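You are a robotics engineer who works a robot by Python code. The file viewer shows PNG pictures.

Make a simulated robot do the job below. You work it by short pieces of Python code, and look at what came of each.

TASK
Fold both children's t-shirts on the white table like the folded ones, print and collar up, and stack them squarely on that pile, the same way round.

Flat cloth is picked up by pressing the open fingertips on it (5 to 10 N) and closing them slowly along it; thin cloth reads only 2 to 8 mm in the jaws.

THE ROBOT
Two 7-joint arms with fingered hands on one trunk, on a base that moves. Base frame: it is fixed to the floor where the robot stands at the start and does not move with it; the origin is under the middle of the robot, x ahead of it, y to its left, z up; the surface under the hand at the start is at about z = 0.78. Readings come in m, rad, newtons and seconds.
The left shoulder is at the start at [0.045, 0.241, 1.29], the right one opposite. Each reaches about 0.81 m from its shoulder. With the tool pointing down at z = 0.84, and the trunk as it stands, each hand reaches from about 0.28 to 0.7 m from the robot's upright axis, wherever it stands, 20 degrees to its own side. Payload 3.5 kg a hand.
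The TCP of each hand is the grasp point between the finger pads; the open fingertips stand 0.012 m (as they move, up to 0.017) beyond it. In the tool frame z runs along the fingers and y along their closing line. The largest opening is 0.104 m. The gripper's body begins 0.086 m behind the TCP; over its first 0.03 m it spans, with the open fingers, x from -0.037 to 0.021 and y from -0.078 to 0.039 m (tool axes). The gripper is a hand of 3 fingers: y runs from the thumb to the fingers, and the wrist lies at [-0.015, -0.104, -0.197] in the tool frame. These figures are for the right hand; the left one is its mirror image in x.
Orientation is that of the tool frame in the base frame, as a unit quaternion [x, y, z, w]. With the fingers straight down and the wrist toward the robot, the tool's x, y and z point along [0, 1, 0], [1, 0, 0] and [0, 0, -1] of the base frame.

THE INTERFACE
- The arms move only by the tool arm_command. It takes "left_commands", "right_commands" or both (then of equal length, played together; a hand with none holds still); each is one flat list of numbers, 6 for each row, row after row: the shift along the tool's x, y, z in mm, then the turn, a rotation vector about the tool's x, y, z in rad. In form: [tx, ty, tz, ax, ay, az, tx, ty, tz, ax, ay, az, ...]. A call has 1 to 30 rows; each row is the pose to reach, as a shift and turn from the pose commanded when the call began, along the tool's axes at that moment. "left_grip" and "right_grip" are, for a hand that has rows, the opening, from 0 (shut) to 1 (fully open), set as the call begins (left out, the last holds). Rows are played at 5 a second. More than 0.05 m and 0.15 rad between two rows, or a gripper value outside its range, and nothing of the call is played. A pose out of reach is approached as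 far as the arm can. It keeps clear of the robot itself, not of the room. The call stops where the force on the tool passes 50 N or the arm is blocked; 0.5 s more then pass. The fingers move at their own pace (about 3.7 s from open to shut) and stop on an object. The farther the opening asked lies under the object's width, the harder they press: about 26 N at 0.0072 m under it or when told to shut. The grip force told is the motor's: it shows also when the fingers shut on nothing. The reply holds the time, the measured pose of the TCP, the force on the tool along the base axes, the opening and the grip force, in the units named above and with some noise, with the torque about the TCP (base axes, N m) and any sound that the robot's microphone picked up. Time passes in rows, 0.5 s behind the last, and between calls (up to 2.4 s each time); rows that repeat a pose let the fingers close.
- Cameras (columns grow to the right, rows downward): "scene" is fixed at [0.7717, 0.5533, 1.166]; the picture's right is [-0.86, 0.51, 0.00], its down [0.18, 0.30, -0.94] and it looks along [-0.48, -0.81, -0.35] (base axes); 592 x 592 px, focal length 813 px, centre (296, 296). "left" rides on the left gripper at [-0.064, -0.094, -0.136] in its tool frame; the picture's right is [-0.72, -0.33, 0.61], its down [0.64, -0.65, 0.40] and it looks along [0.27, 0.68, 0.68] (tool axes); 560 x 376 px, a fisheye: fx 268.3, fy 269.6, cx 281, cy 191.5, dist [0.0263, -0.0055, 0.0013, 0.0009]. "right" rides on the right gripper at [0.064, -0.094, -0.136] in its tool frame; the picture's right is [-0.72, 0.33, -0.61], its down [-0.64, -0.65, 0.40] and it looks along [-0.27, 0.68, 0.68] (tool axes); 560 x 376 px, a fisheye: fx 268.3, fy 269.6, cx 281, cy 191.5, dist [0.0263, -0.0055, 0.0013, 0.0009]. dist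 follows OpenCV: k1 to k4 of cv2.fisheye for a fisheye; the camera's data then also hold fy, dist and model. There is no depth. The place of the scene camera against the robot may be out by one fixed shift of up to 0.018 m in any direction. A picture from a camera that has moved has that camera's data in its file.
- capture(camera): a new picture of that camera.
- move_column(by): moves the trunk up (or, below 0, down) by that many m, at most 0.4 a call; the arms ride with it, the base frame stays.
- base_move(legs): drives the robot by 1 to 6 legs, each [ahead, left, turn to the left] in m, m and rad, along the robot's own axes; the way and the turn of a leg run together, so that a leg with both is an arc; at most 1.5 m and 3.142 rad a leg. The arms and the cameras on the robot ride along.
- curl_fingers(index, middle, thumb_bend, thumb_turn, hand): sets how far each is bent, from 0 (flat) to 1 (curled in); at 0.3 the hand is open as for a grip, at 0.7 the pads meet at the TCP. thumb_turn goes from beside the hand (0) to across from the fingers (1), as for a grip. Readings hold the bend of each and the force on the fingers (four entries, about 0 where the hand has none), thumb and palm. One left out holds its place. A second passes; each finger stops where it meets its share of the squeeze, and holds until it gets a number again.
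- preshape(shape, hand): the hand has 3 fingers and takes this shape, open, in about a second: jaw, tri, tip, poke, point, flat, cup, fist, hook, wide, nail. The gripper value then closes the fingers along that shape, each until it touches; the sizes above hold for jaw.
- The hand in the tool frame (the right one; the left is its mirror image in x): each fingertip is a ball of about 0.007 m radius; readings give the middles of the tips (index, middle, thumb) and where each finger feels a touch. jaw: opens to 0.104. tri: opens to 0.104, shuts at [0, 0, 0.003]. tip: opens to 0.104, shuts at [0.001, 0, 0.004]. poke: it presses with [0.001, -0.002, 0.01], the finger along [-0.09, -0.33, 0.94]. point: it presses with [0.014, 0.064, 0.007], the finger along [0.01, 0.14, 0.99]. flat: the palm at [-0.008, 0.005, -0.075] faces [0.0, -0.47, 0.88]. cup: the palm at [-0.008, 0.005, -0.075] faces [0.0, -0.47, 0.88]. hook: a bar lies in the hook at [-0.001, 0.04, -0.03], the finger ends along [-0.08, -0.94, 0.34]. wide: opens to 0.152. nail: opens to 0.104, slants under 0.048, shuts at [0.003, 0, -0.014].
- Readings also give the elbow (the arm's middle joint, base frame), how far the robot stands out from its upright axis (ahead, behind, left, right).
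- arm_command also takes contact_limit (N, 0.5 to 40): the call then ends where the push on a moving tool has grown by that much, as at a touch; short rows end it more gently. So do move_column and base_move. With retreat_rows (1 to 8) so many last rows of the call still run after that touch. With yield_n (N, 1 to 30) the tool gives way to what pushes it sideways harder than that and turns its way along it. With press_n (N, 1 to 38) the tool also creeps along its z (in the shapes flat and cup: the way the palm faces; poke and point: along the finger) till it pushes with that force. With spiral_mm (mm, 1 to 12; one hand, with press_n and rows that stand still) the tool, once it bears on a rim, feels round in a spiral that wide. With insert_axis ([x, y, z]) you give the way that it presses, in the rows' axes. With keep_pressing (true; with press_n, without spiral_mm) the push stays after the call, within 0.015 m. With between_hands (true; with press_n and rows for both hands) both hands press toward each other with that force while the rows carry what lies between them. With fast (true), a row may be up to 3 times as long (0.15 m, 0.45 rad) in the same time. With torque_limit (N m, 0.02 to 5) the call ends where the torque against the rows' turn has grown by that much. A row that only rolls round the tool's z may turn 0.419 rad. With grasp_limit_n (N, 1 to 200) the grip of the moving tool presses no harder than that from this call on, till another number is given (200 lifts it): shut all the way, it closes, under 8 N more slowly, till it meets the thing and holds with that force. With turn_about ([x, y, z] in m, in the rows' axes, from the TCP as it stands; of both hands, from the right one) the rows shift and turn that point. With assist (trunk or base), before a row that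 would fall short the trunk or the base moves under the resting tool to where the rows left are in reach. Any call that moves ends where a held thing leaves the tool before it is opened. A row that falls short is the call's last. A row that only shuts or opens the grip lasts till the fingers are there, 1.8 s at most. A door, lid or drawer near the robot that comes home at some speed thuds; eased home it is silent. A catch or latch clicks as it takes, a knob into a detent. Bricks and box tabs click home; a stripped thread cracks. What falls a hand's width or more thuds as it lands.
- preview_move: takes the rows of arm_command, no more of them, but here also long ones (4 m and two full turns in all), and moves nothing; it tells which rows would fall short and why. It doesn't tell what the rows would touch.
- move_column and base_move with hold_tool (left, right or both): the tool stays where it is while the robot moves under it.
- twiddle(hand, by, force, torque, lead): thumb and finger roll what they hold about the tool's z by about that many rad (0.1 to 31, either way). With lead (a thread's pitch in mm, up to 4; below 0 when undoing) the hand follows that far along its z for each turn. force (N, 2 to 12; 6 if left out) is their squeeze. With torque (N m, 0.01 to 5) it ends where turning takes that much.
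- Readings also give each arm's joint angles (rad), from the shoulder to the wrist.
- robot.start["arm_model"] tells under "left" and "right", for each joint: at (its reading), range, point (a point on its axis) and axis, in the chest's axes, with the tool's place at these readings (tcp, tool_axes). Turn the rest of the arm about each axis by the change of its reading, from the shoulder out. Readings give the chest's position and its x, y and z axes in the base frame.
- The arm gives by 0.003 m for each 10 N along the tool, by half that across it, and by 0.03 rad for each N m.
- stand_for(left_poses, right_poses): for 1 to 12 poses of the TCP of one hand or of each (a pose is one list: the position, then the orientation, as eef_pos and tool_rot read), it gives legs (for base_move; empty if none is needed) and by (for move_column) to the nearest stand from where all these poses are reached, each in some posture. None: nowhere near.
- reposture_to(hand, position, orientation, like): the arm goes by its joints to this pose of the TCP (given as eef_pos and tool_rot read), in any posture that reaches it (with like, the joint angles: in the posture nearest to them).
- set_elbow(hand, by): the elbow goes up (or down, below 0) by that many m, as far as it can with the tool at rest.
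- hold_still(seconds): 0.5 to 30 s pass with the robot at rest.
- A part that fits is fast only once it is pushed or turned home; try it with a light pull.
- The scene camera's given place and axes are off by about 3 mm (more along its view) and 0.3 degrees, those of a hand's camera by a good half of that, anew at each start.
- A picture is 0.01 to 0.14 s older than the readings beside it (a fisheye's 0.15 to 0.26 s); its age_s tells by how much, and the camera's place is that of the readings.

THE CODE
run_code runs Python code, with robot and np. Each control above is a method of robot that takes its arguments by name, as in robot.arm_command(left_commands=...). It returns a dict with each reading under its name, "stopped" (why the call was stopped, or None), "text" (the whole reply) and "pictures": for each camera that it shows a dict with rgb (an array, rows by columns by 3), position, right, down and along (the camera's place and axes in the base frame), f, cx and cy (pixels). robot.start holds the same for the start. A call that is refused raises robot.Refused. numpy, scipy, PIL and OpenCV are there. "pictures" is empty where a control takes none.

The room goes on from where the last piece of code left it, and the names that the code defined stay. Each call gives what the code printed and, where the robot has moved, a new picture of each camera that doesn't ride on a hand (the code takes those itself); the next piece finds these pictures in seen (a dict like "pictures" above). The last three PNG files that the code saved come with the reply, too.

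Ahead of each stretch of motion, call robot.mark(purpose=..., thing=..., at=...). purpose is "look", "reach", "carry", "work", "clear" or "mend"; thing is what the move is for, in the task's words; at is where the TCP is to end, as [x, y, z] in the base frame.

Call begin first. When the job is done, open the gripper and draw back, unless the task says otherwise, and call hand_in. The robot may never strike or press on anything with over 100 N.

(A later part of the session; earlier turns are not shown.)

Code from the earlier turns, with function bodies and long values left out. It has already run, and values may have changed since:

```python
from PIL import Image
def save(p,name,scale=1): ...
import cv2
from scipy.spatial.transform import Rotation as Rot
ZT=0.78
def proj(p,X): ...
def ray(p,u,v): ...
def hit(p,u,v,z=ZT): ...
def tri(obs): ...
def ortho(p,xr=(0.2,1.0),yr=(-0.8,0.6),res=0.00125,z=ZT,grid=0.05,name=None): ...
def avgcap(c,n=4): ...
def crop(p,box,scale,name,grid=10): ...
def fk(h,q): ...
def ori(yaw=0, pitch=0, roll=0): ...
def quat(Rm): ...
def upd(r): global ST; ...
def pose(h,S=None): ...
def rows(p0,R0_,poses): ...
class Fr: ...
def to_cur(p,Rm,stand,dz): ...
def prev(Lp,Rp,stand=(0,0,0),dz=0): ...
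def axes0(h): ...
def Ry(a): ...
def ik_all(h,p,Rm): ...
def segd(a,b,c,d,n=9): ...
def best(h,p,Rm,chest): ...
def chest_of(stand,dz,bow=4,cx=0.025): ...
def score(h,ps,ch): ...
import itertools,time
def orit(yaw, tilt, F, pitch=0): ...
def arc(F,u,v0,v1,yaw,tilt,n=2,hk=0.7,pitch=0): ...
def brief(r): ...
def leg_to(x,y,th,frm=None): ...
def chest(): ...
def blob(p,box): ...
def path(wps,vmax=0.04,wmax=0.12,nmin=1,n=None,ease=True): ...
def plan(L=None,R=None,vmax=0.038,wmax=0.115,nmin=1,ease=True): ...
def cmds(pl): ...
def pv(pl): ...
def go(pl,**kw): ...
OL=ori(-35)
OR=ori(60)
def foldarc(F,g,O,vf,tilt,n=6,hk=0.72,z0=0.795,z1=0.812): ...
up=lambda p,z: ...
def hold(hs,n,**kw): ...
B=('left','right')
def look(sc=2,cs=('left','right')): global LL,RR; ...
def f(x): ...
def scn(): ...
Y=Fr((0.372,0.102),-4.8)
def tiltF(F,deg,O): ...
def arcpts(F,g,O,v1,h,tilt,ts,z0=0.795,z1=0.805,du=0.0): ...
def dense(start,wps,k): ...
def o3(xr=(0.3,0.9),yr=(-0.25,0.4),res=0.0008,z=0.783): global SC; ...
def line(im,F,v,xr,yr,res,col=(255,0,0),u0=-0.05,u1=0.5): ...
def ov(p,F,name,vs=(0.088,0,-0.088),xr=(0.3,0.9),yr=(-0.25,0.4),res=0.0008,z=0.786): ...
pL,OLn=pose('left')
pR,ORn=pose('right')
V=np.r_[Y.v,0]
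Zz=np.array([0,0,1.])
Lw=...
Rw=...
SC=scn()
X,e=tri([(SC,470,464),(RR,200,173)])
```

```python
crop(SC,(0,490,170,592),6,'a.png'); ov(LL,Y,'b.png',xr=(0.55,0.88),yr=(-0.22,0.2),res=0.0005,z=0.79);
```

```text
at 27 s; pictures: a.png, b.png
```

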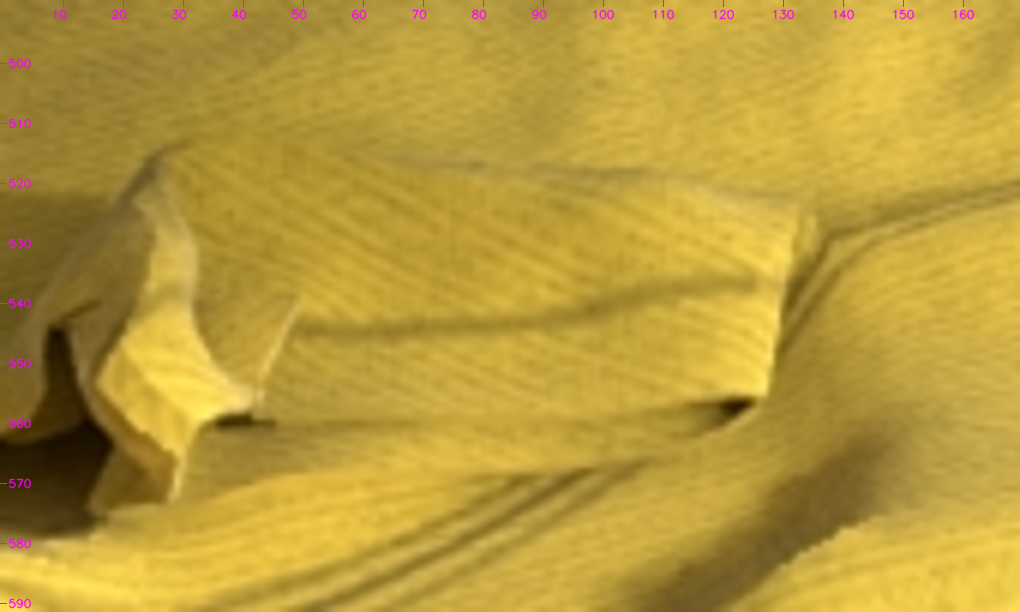

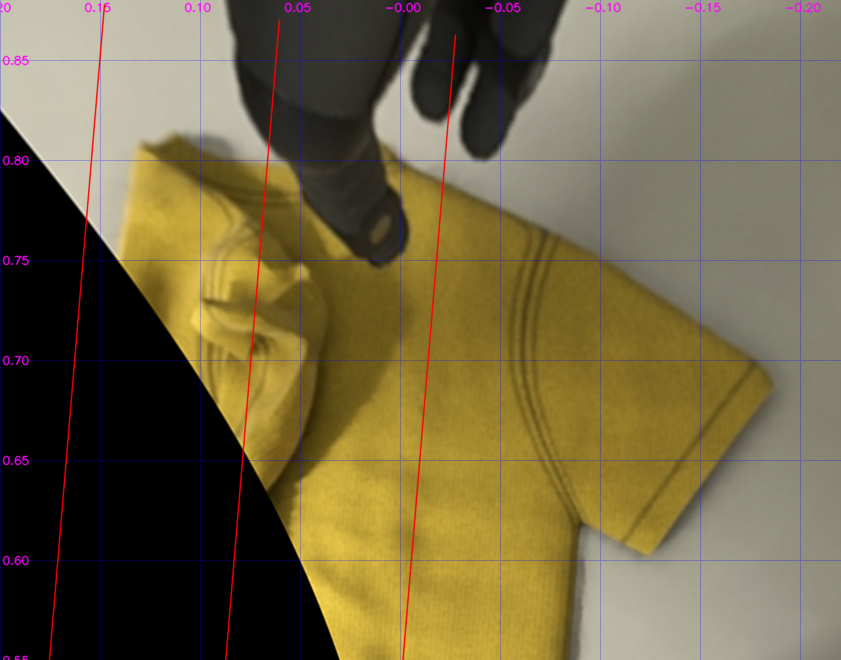

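```python
for a,b in [((28,572),(303,364)),((27,514),(306,308)),((43,558),(328,354))]:
    X,e=tri([(SC,*a),(LL,*b)]); print(X,np.round(e,4),Y.inv(X))
for z in (0.795,0.805): print(Y.inv(hit(SC,127,556,z)),Y.inv(hit(SC,133,523,z)))
O1=ori(-15); O2=ori(50)
Lw=[(Y(0.32,0.02,0.875),O1),(Y(0.315,0.065,0.84),O1),(Y(0.315,0.055,0.812),O1)]
Rw=[(Y(0.035,0.07,0.87),O2),(Y(0.035,0.115,0.84),O2),(Y(0.035,0.105,0.815),O2)]
pl=plan(L=Lw,R=Rw,vmax=0.028); pv(pl)
```

```text
[0.716 0.096 0.805] [0.003 0.003] [0.343 0.023]
[0.715 0.041 0.82 ] [0.011 0.011] [ 0.347 -0.032]
[0.701 0.075 0.795] [0.004 0.004] [0.33  0.001]
[0.28  0.022] [ 0.266 -0.013]
[0.283 0.034] [0.269 0.001]
right hand would fall short: row 5, 6, 7, 8, 9 (row 5: the arm would meet the robot's body; short by 0.004 m and 0.0 rad; the last pose is in reach with the trunk moved by 0.05 m; with assist the robot looks for a place from which the rows are in reach)
at 27 s; pictures: scene
```

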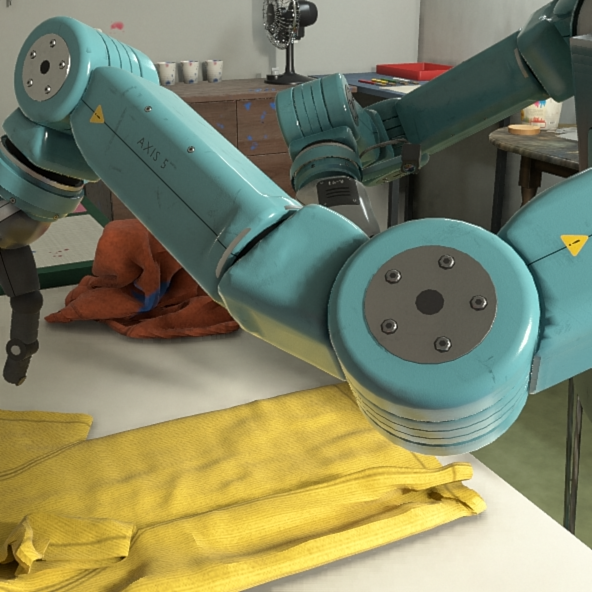

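```python
O1=ori(-15); O2=ori(62)
Lw=[(Y(0.32,0.02,0.875),O1),(Y(0.315,0.06,0.84),O1),(Y(0.315,0.055,0.808),O1)]
Rw=[(Y(0.042,0.07,0.87),O2),(Y(0.042,0.11,0.84),O2),(Y(0.04,0.10,0.814),O2)]
pl=plan(L=Lw,R=Rw,vmax=0.028)
sL=dense(pl['left'][-1],[(Y(0.315,0.02,0.803),O1),(Y(0.315,-0.02,0.805),O1),(Y(0.315,-0.06,0.804),O1),(Y(0.315,-0.095,0.805),O1),(Y(0.315,-0.125,0.835),O1),(Y(0.315,-0.14,0.885),O1)],3)
sR=dense(pl['right'][-1],[(Y(0.04,0.065,0.808),O2),(Y(0.04,0.03,0.804),O2),(Y(0.04,0.0,0.802),O2),(Y(0.04,-0.03,0.803),O2),(Y(0.04,-0.06,0.83),O2),(Y(0.04,-0.09,0.875),O2)],3)
pl['left']+=sL; pl['right']+=sR; print(len(pl['left'])); pv(pl)
```

```text
27
every row is in reach
at 27 s; pictures: scene
```

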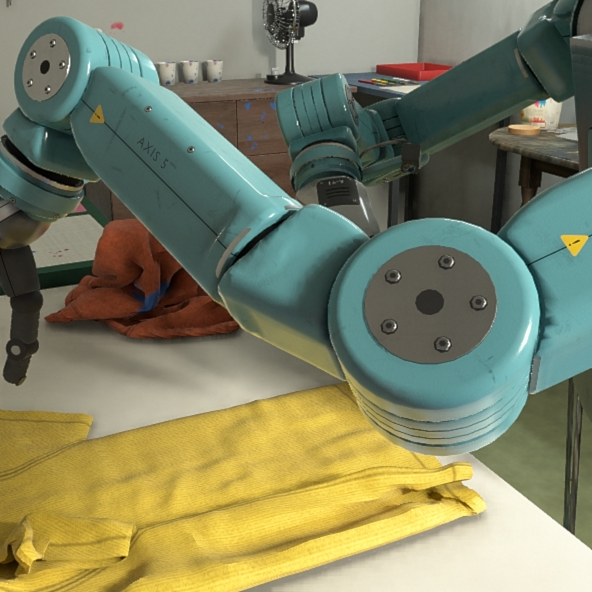

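```python
robot.mark(purpose='work',thing='yellow t-shirt, smooth the folded side and sleeve',at=sL[11][0].tolist())
n=len(pl['left'])-18+7
r=go({h:pl[h][:n] for h in B},left_grip=0.36,right_grip=0.15)
look()
```

```text
t 30.7 stopped: None
  L [0.683 0.043 0.805] F [0.3, -0.2, -0.1] w 0.0367 g 0.0 ff [0.0, 0.1, 0.1, 0.0, 0.0, 0.2] q [ 0.96  0.35 -0.83  1.63  0.24 -1.57  1.  ] el [0.51, 0.343, 0.932]
  R [0.414 0.119 0.803] F [0.2, 0.7, -0.6] w 0.017 g 0.0 ff [0.1, 0.1, 0.0, 0.1, 0.0, 0.0] q [ 1.16  0.28 -1.43  2.    1.   -1.11  0.02] el [0.231, -0.216, 0.962]
  base [0.0824, 0.2061, -0.512] chest [0.1454, 0.1747, 1.1313] [0.8541, -0.4822, -0.195]
  >> ["left joints allow a turn about the tool's z of: [2.094, -1.571]", "right joints allow a turn about the tool's z of: [0.524, -1.396]"]
at 31 s; pictures: scene, l.png, r.png
```

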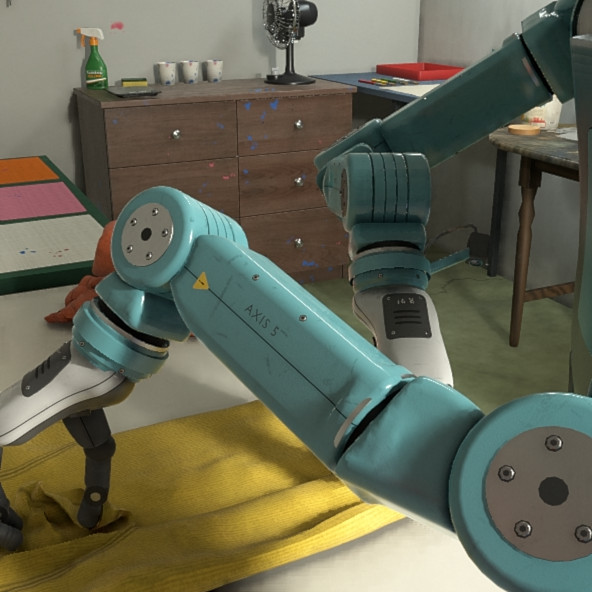

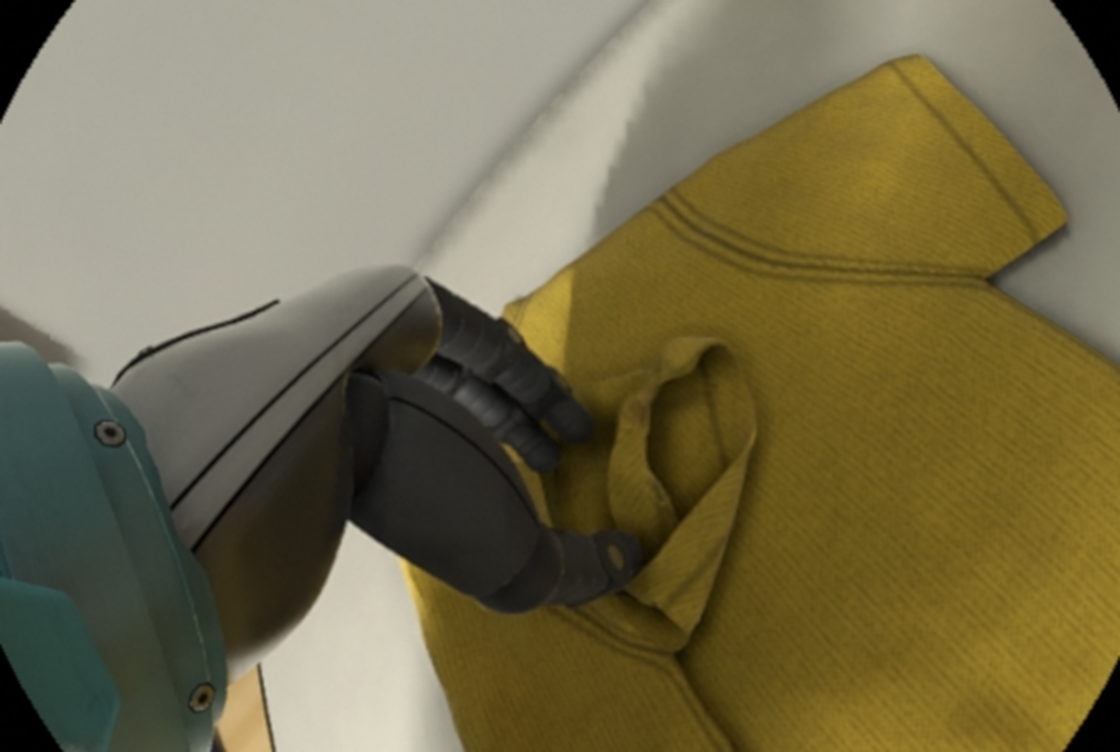

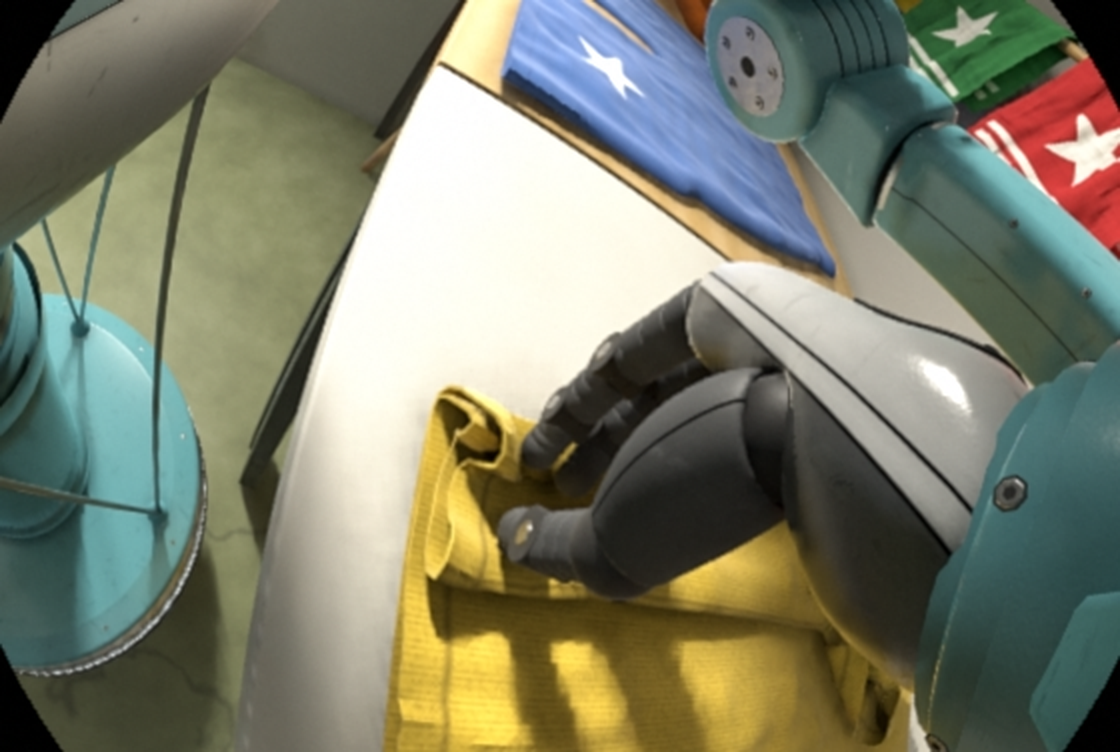

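```python
r=go({h:pl[h][n:] for h in B})
look()
SC=scn(); ov(SC,Y,'a.png',z=0.788);
```

```text
t 33.7 stopped: None
  L [ 0.674 -0.063  0.886] F [-0.2, -0.7, -0.1] w 0.0367 g 0.0 ff [0.0, 0.1, 0.0, 0.0, 0.0, 0.0] q [ 1.23  0.04 -0.85  1.3   0.22 -1.66  1.  ] el [0.511, 0.234, 0.99]
  R [0.404 0.009 0.875] F [0.2, 0.5, -0.5] w 0.017 g 0.0 ff [0.0, 0.0, 0.0, 0.0, 0.0, 0.0] q [ 1.31  0.6  -1.26  2.13  1.38 -1.15 -0.17] el [0.181, -0.292, 1.019]
  base [0.0824, 0.2061, -0.512] chest [0.1454, 0.1745, 1.1312] [0.854, -0.4822, -0.1952]
  >> ["left joints allow a turn about the tool's z of: [1.745, -0.873]", "right joints allow a turn about the tool's z of: [2.618, -1.396]"]
at 34 s; pictures: scene, l.png, r.png, a.png
```

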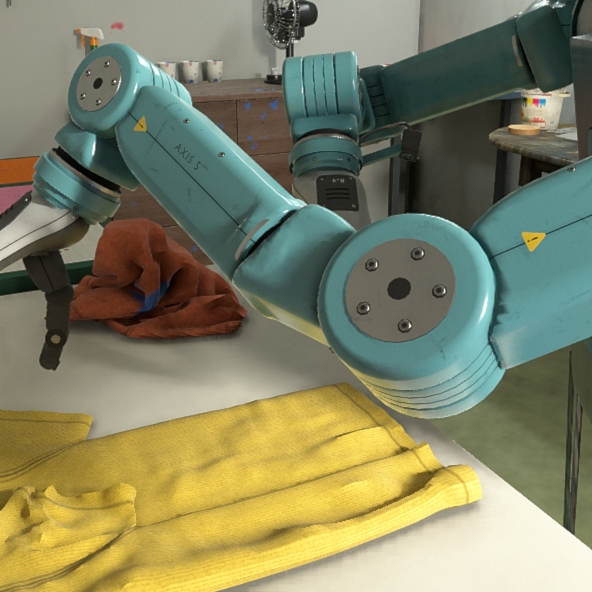

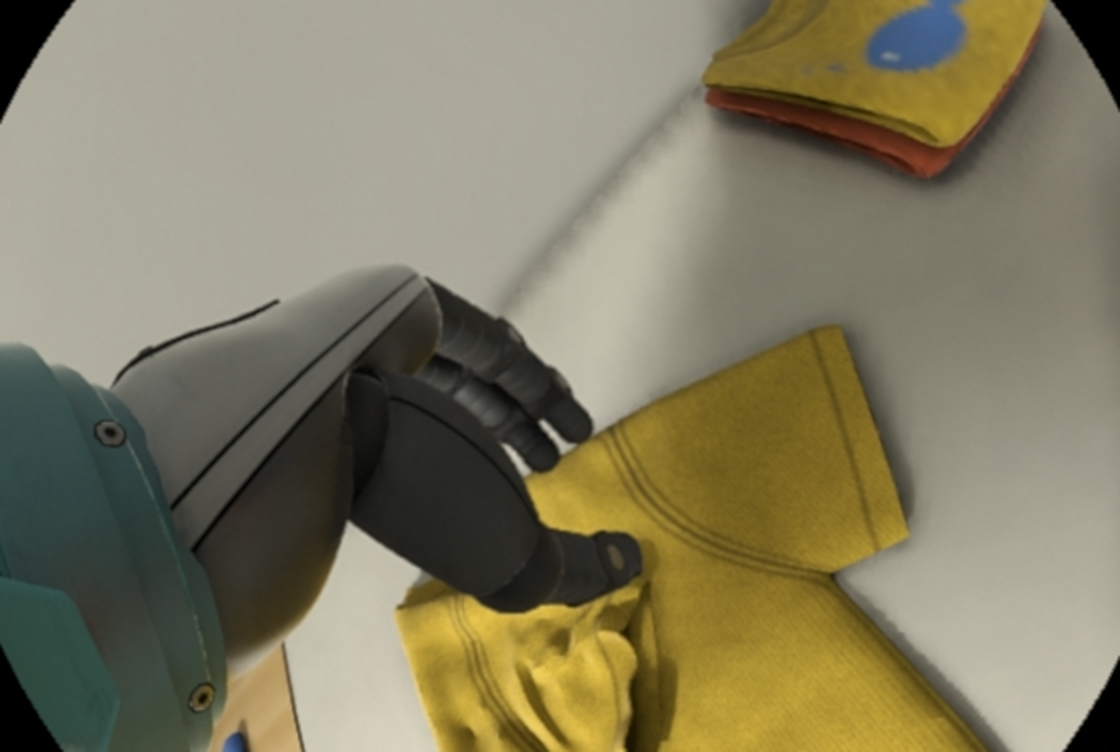

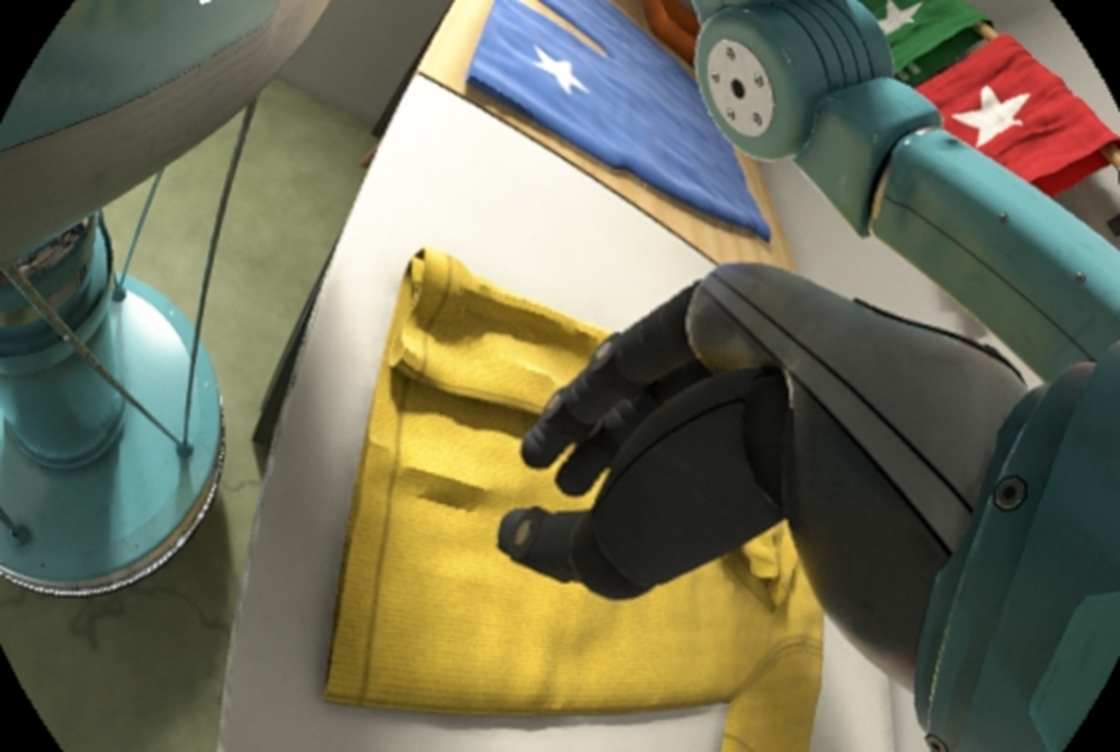

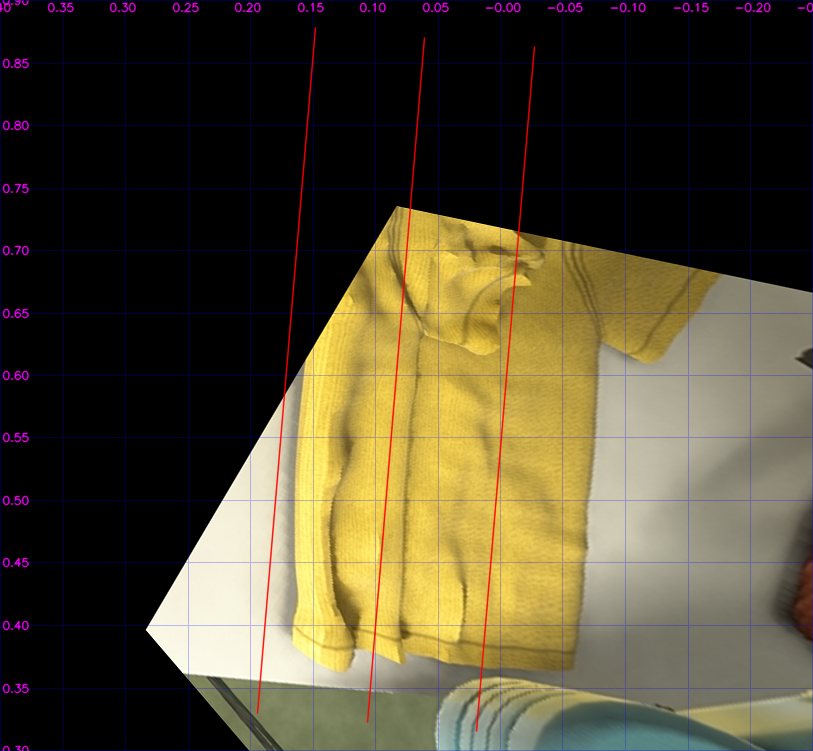

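```python
def chest_of(stand,dz):
    bx,by,th=stand; Rz=Rot.from_euler('z',th,degrees=True).as_matrix()
    return np.array([bx,by,1.291-dz])+Rz@[0.025+0.29*dz,0,0],Rz@Ry(np.radians(4+45*dz))
def camp(h,p,Rm): return p+Rm@np.array([-0.064 if h=='left' else 0.064,-0.094,-0.136])
def trunkd(X,ch):
    cp,C=ch; x=C.T@(X-cp); return np.hypot(x[0],x[1])
print('cam-trunk at the short pose',trunkd(camp('right',Y(0.035,0.105,0.815),ori(50)),chest()),'ok pose',trunkd(camp('right',Y(0.04,0.10,0.814),ori(62)),chest()))
def score(h,ps,ch): return min(min(best(h,p,Rm,ch)[0],(trunkd(camp(h,p,Rm),ch)-0.225)*10) for p,Rm in ps)
for far,near in (('left','right'),('right','left')):
    out=[]
    for by,bx,dz in itertools.product(np.arange(-0.3,0.3,0.05),(-0.06,-0.03,0,0.03,0.06,0.09),(0.16,)):
      for th in ((0,-15,-30,-45,-60) if far=='left' else (0,15,30,45,60)):
        st=(bx+0.09*by,by,th); ch=chest_of(st,dz)
        a=score(far,arc(Y,0.323,-0.236,0.046,-30,-40),ch)
        if a<0.1: continue
        b=max((score(near,arc(Y,0.035,-0.157,-0.033,y,-40),ch),y) for y in ((-5,10,25) if near=='right' else (-5,-20,-35)))
        out.append((float(round(min(a,b[0]),2)),np.round(st,2).tolist(),dz,round(float(a),2),np.round(b,2).tolist()))
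    print('far',far); [print('  ',o) for o in sorted(out,reverse=True)[:8]]
ov(LL,Y,'a.png',xr=(0.5,0.88),yr=(-0.25,0.2),res=0.0005,z=0.784); ov(RR,Y,'b.png',xr=(0.3,0.7),yr=(-0.2,0.25),res=0.0005,z=0.784);
```

```text
cam-trunk at the short pose 0.1899023585373097 ok pose 0.20714335577476461
far left
   (0.1, [0.05, 0.25, -45.0], 0.16, 0.22, [0.1, 10.0])
   (0.04, [0.05, 0.2, -45.0], 0.16, 0.59, [0.04, 25.0])
   (-0.02, [0.05, -0.15, 0.0], 0.16, 0.15, [-0.02, 25.0])
   (-0.02, [0.02, 0.2, -45.0], 0.16, 0.4, [-0.02, 25.0])
   (-0.03, [0.04, 0.15, -30.0], 0.16, 0.29, [-0.03, 10.0])
   (-0.04, [-0.06, 0.05, -30.0], 0.16, 0.23, [-0.04, -5.0])
   (-0.05, [-0.03, -0.05, -15.0], 0.16, 0.16, [-0.05, 10.0])
   (-0.06, [0.08, 0.25, -45.0], 0.16, 0.38, [-0.06, -5.0])
far right
   (-0.04, [-0.01, 0.25, 15.0], 0.16, 0.26, [-0.04, -35.0])
   (-0.07, [0.03, -0.0, 45.0], 0.16, 0.2, [-0.07, -35.0])
   (-0.07, [0.02, -0.1, 60.0], 0.16, 0.13, [-0.07, -35.0])
   (-0.08, [0.05, -0.1, 60.0], 0.16, 0.17, [-0.08, -5.0])
   (-0.09, [0.06, -0.05, 45.0], 0.16, 0.11, [-0.09, -5.0])
   (-0.09, [0.04, 0.15, 15.0], 0.16, 0.15, [-0.09, -35.0])
   (-0.09, [0.02, 0.25, 15.0], 0.16, 0.32, [-0.09, -20.0])
   (-0.13, [0.06, -0.05, 60.0], 0.16, 0.17, [-0.13, -20.0])
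at 34 s; pictures: a.png, b.png
```

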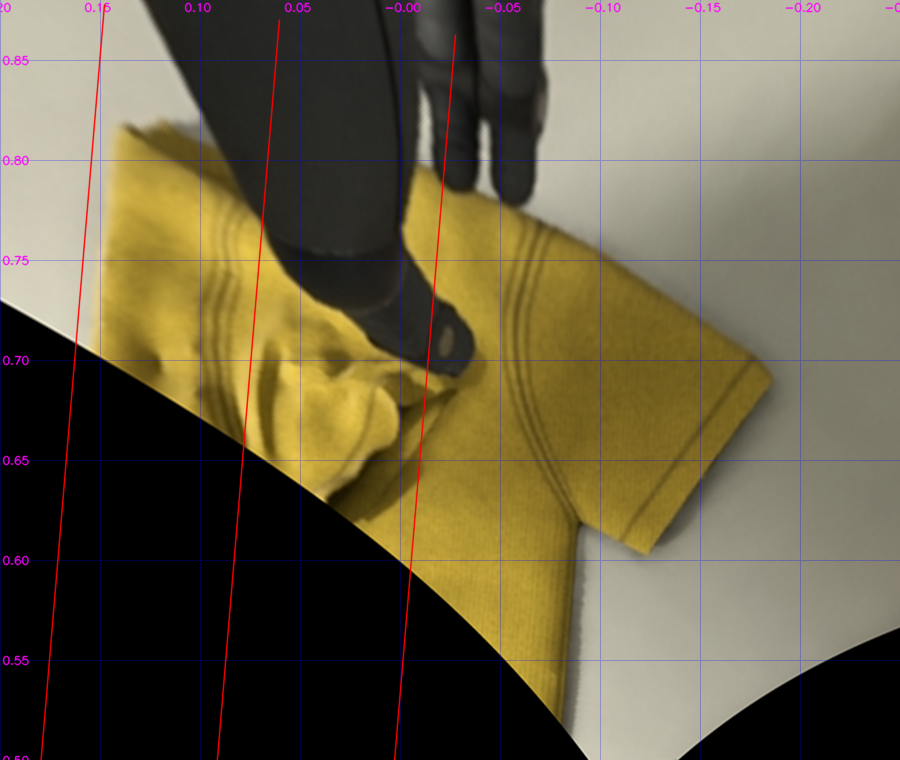

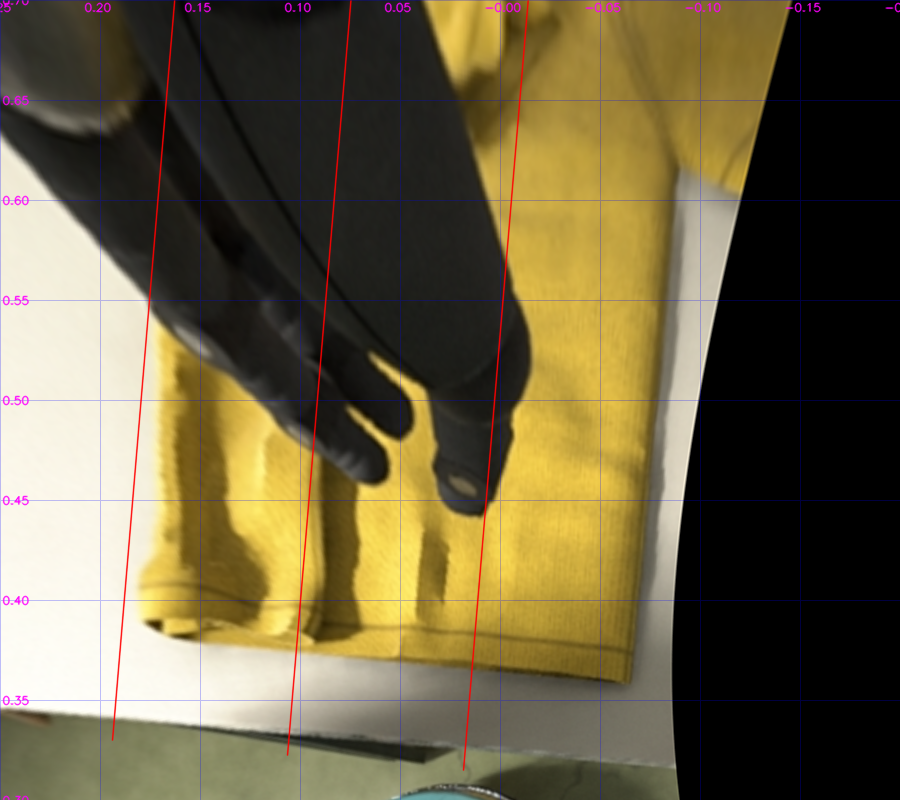

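```python
def score(h,ps,ch): return min(min(best(h,p,Rm,ch)[0],(trunkd(camp(h,p,Rm),ch)-0.195)*10) for p,Rm in ps)
for tl in (-15,-30):
    out=[]
    for by,bx in itertools.product(np.arange(-0.1,0.3,0.05),(0.0,0.03,0.06)):
      for th in (-15,-30,-40):
        st=(bx+0.09*by,by,th); ch=chest_of(st,0.16)
        a=score('left',arc(Y,0.323,-0.236,0.046,-35,-55),ch)
        if a<0.1: continue
        b=max((score('right',arc(Y,0.03,-0.145,-0.04,y,tl),ch),y) for y in (10,25,40,55,70,85))
        out.append((float(round(min(a,b[0]),2)),np.round(st,2).tolist(),round(float(a),2),np.round(b,2).tolist()))
    print('tilt',tl); [print('  ',o) for o in sorted(out,reverse=True)[:6]]
print(score('left',arc(Y,0.323,-0.236,0.046,-35,-55),chest()),[(y,round(score('right',arc(Y,0.03,-0.145,-0.04,y,-25),chest()),2)) for y in (10,25,40,55,70,85)])
```

```text
tilt -15
   (0.48, [0.07, 0.15, -30.0], 0.49, [0.48, 85.0])
   (0.46, [0.08, 0.2, -40.0], 0.57, [0.46, 70.0])
   (0.39, [0.05, 0.2, -40.0], 0.39, [0.43, 55.0])
   (0.32, [0.07, 0.1, -30.0], 0.59, [0.32, 85.0])
   (0.31, [0.06, 0.05, -15.0], 0.43, [0.31, 85.0])
   (0.31, [0.04, 0.1, -30.0], 0.62, [0.31, 70.0])
tilt -30
   (0.3, [0.07, 0.15, -30.0], 0.49, [0.3, 85.0])
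   (0.29, [0.08, 0.2, -40.0], 0.57, [0.29, 70.0])
   (0.29, [0.04, 0.15, -30.0], 0.3, [0.29, 55.0])
   (0.27, [0.06, 0.05, -15.0], 0.43, [0.27, 85.0])
   (0.26, [0.05, 0.2, -40.0], 0.39, [0.26, 55.0])
   (0.26, [0.03, 0.05, -15.0], 0.27, [0.26, 70.0])
0.059879088798399094 [(10, np.float64(-0.08)), (25, np.float64(-0.08)), (40, np.float64(-0.01)), (55, np.float64(0.15)), (70, np.float64(0.37)), (85, np.float64(0.5))]
at 34 s; pictures: none, as the robot has not moved
```

```python
gL=np.array([0.670,-0.157,ZT]); gR=np.array([0.387,-0.044,ZT]); OL=ori(-37); OR=ori(72)
robot.mark(purpose='reach',thing='yellow t-shirt, right sleeve and hem corner',at=up(gL,0.793).tolist())
r=upd(robot.base_move(legs=[leg_to(0.068,0.14,-30)])); brief(r)
look(cs=())
ov(LL,Y,'a.png',xr=(0.5,0.88),yr=(-0.25,0.2),res=0.0005,z=0.784); ov(RR,Y,'b.png',xr=(0.3,0.7),yr=(-0.2,0.25),res=0.0005,z=0.784);
```

```text
t 35.0 stopped: None
  L [ 0.657 -0.135  0.886] F [-0.1, -0.6, -0.3] w 0.0367 g 0.1 ff [0.0, 0.1, 0.0, 0.0, 0.1, 0.1] q [ 1.23  0.04 -0.85  1.3   0.22 -1.66  1.  ] el [0.498, 0.164, 0.99]
  R [ 0.388 -0.06   0.875] F [-0.4, 0.0, -0.5] w 0.017 g 0.0 ff [0.1, 0.0, 0.0, 0.0, 0.0, 0.1] q [ 1.31  0.6  -1.26  2.13  1.38 -1.15 -0.17] el [0.161, -0.359, 1.019]
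  base [0.0685, 0.143, -0.529] chest [0.1309, 0.1083, 1.1312] [0.8488, -0.4914, -0.1952]
at 35 s; pictures: scene, a.png, b.png
```

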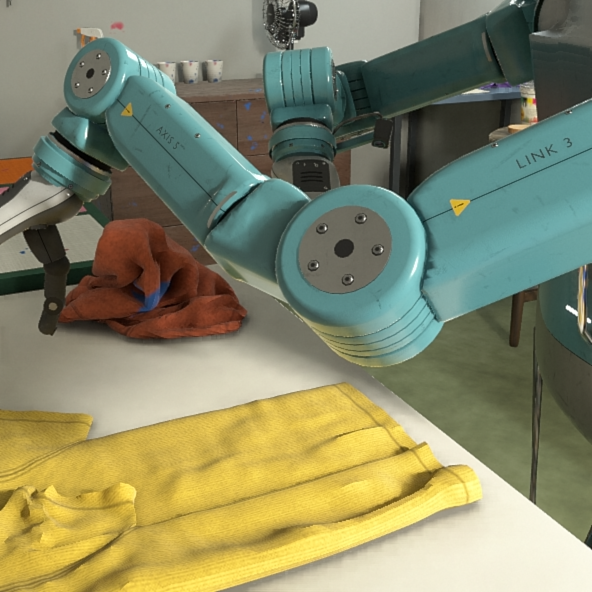

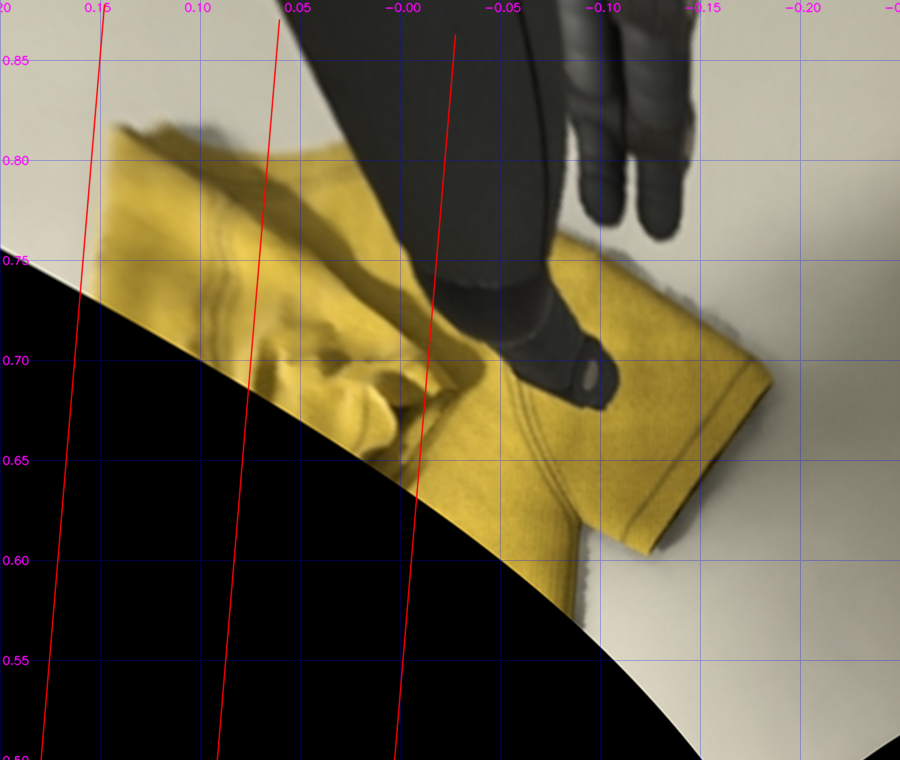

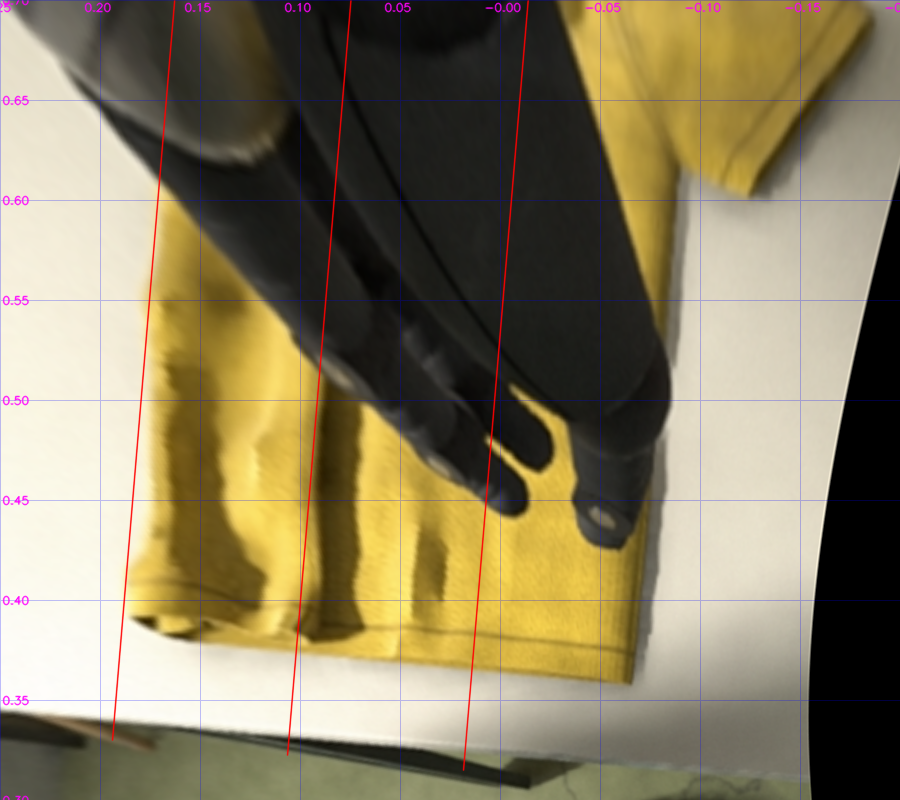

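```python
gR=np.array([0.385,-0.046,ZT])
pl=plan(L=[(up(gL,0.83),OL),(up(gL,0.798),OL)],R=[(up(gR,0.83),OR),(up(gR,0.798),OR)],vmax=0.03)
pv(pl); r=go(pl,left_grip=0.28,right_grip=0.25)
r=hold(B,3,press_n=7)
look()
```

```text
every row is in reach
t 36.6 stopped: None
  L [ 0.67  -0.157  0.798] F [0.1, -0.4, 0.3] w 0.0283 g 0.0 ff [0.0, 0.0, 0.0, 0.1, 0.0, 0.1] q [ 1.15  0.06 -0.87  1.1   0.35 -1.22  0.63] el [0.49, 0.176, 0.967]
  R [ 0.385 -0.046  0.798] F [0.2, 0.3, -0.3] w 0.027 g 0.0 ff [0.1, 0.0, 0.1, 0.0, 0.1, 0.0] q [ 1.19  0.54 -1.36  1.98  1.37 -1.08 -0.48] el [0.162, -0.34, 0.983]
  base [0.0684, 0.1427, -0.529] chest [0.1308, 0.1082, 1.1312] [0.8488, -0.4915, -0.1951]
  >> ["left joints allow a turn about the tool's z of: [1.047, -0.873]", "right joints allow a turn about the tool's z of: [1.745, -2.967]"]
t 37.7 stopped: None
  L [ 0.67  -0.157  0.794] F [0.0, 0.5, 6.7] w 0.0291 g 0.0 ff [0.0, 0.1, 0.0, 0.1, 0.0, 0.0] q [ 1.14  0.06 -0.87  1.09  0.34 -1.2   0.63] el [0.488, 0.175, 0.966]
  R [ 0.385 -0.045  0.793] F [-0.1, -0.3, 7.5] w 0.0272 g 0.0 ff [0.0, 0.1, 0.0, 0.0, 0.0, 0.1] q [ 1.18  0.54 -1.37  1.97  1.36 -1.06 -0.5 ] el [0.16, -0.339, 0.98]
  base [0.0684, 0.1427, -0.529] chest [0.1301, 0.1088, 1.1314] [0.849, -0.4915, -0.1941]
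at 38 s; pictures: scene, l.png, r.png
```

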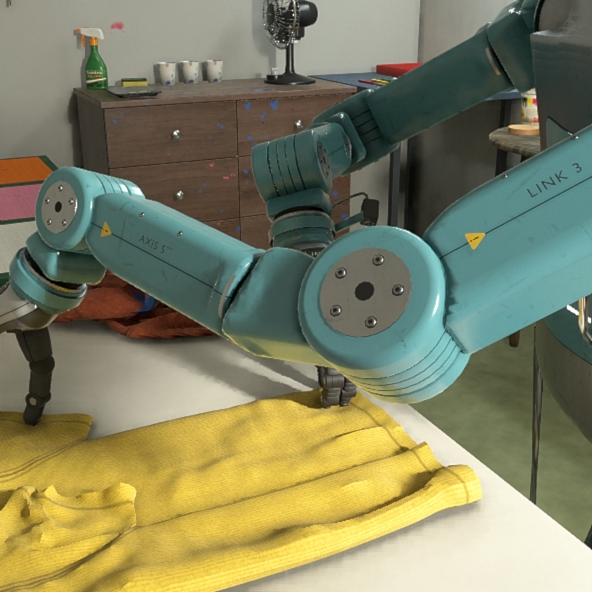

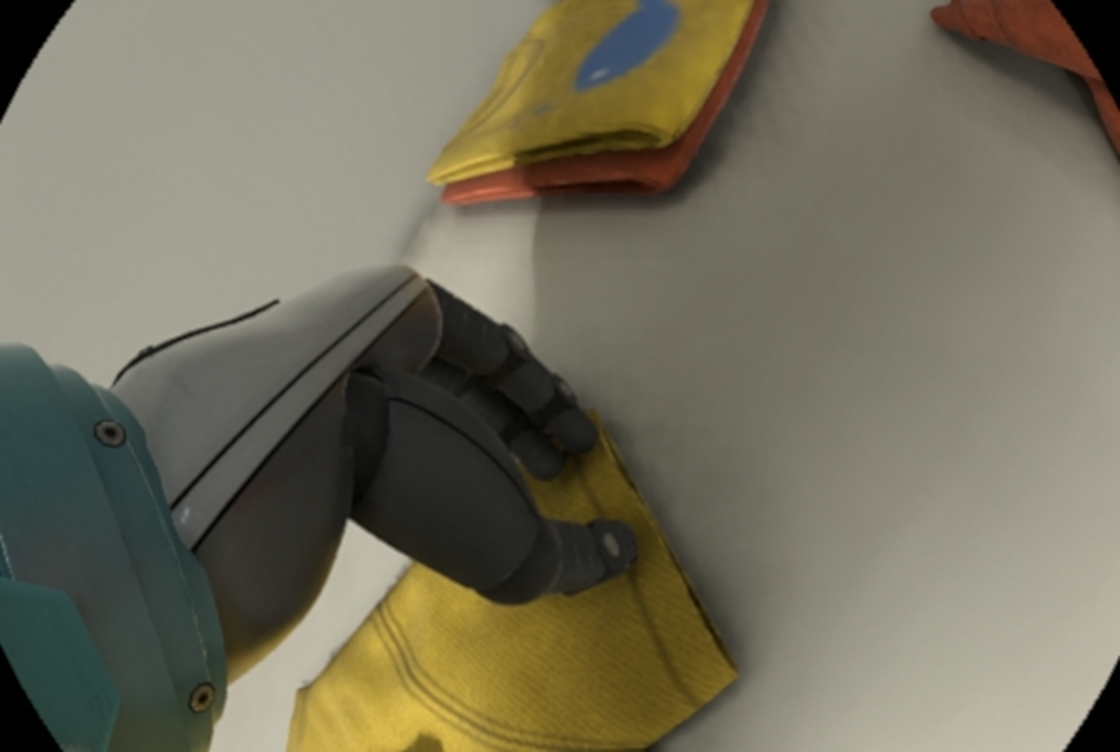

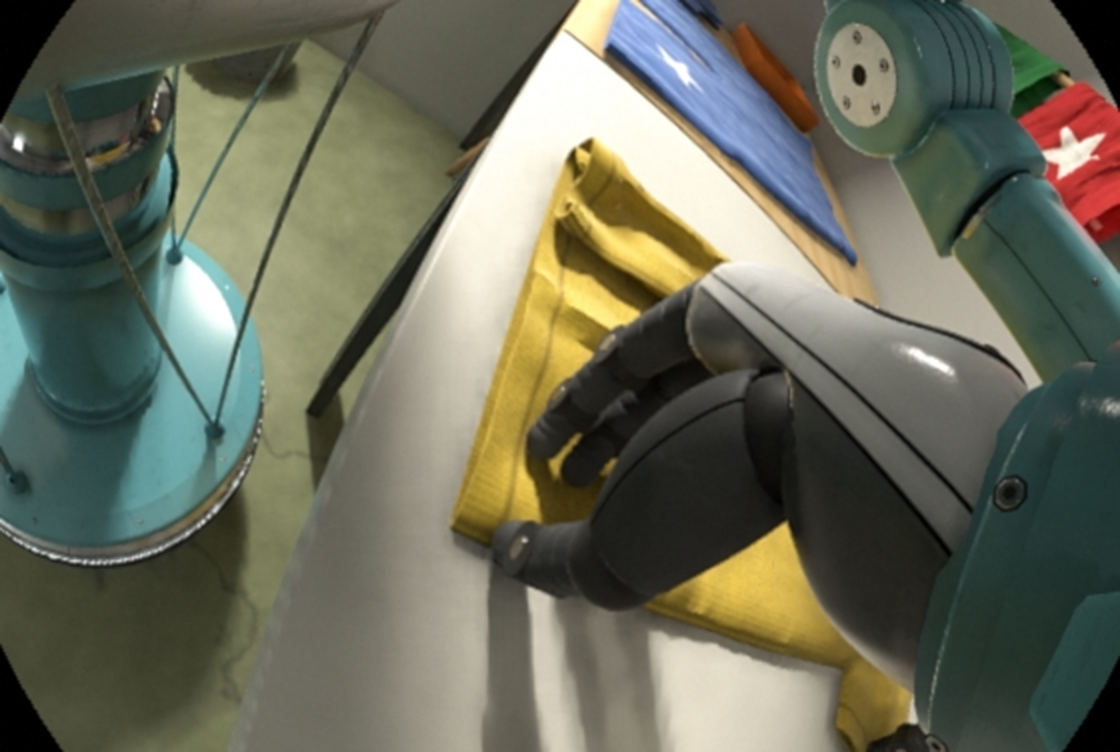

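```python
r=hold(B,3,press_n=7,left_grip=0,right_grip=0)
look(); SC=scn(); ov(SC,Y,'a.png',z=0.785);
```

```text
t 40.2 stopped: None
  L [ 0.67  -0.158  0.794] F [-0.1, -0.6, 6.9] w 0.0 g 26.2 ff [0.0, 0.1, 0.1, 0.0, 0.0, 0.0] q [ 1.14  0.06 -0.87  1.09  0.34 -1.2   0.63] el [0.488, 0.175, 0.966]
  R [ 0.386 -0.046  0.793] F [0.2, -0.7, 6.7] w 0.0 g 26.1 ff [0.0, 0.0, 0.0, 0.0, 0.1, 0.0] q [ 1.18  0.54 -1.37  1.97  1.36 -1.07 -0.49] el [0.161, -0.339, 0.981]
  base [0.0684, 0.1427, -0.529] chest [0.1301, 0.1085, 1.1313] [0.8489, -0.4916, -0.1943]
at 40 s; pictures: scene, l.png, r.png, a.png
```

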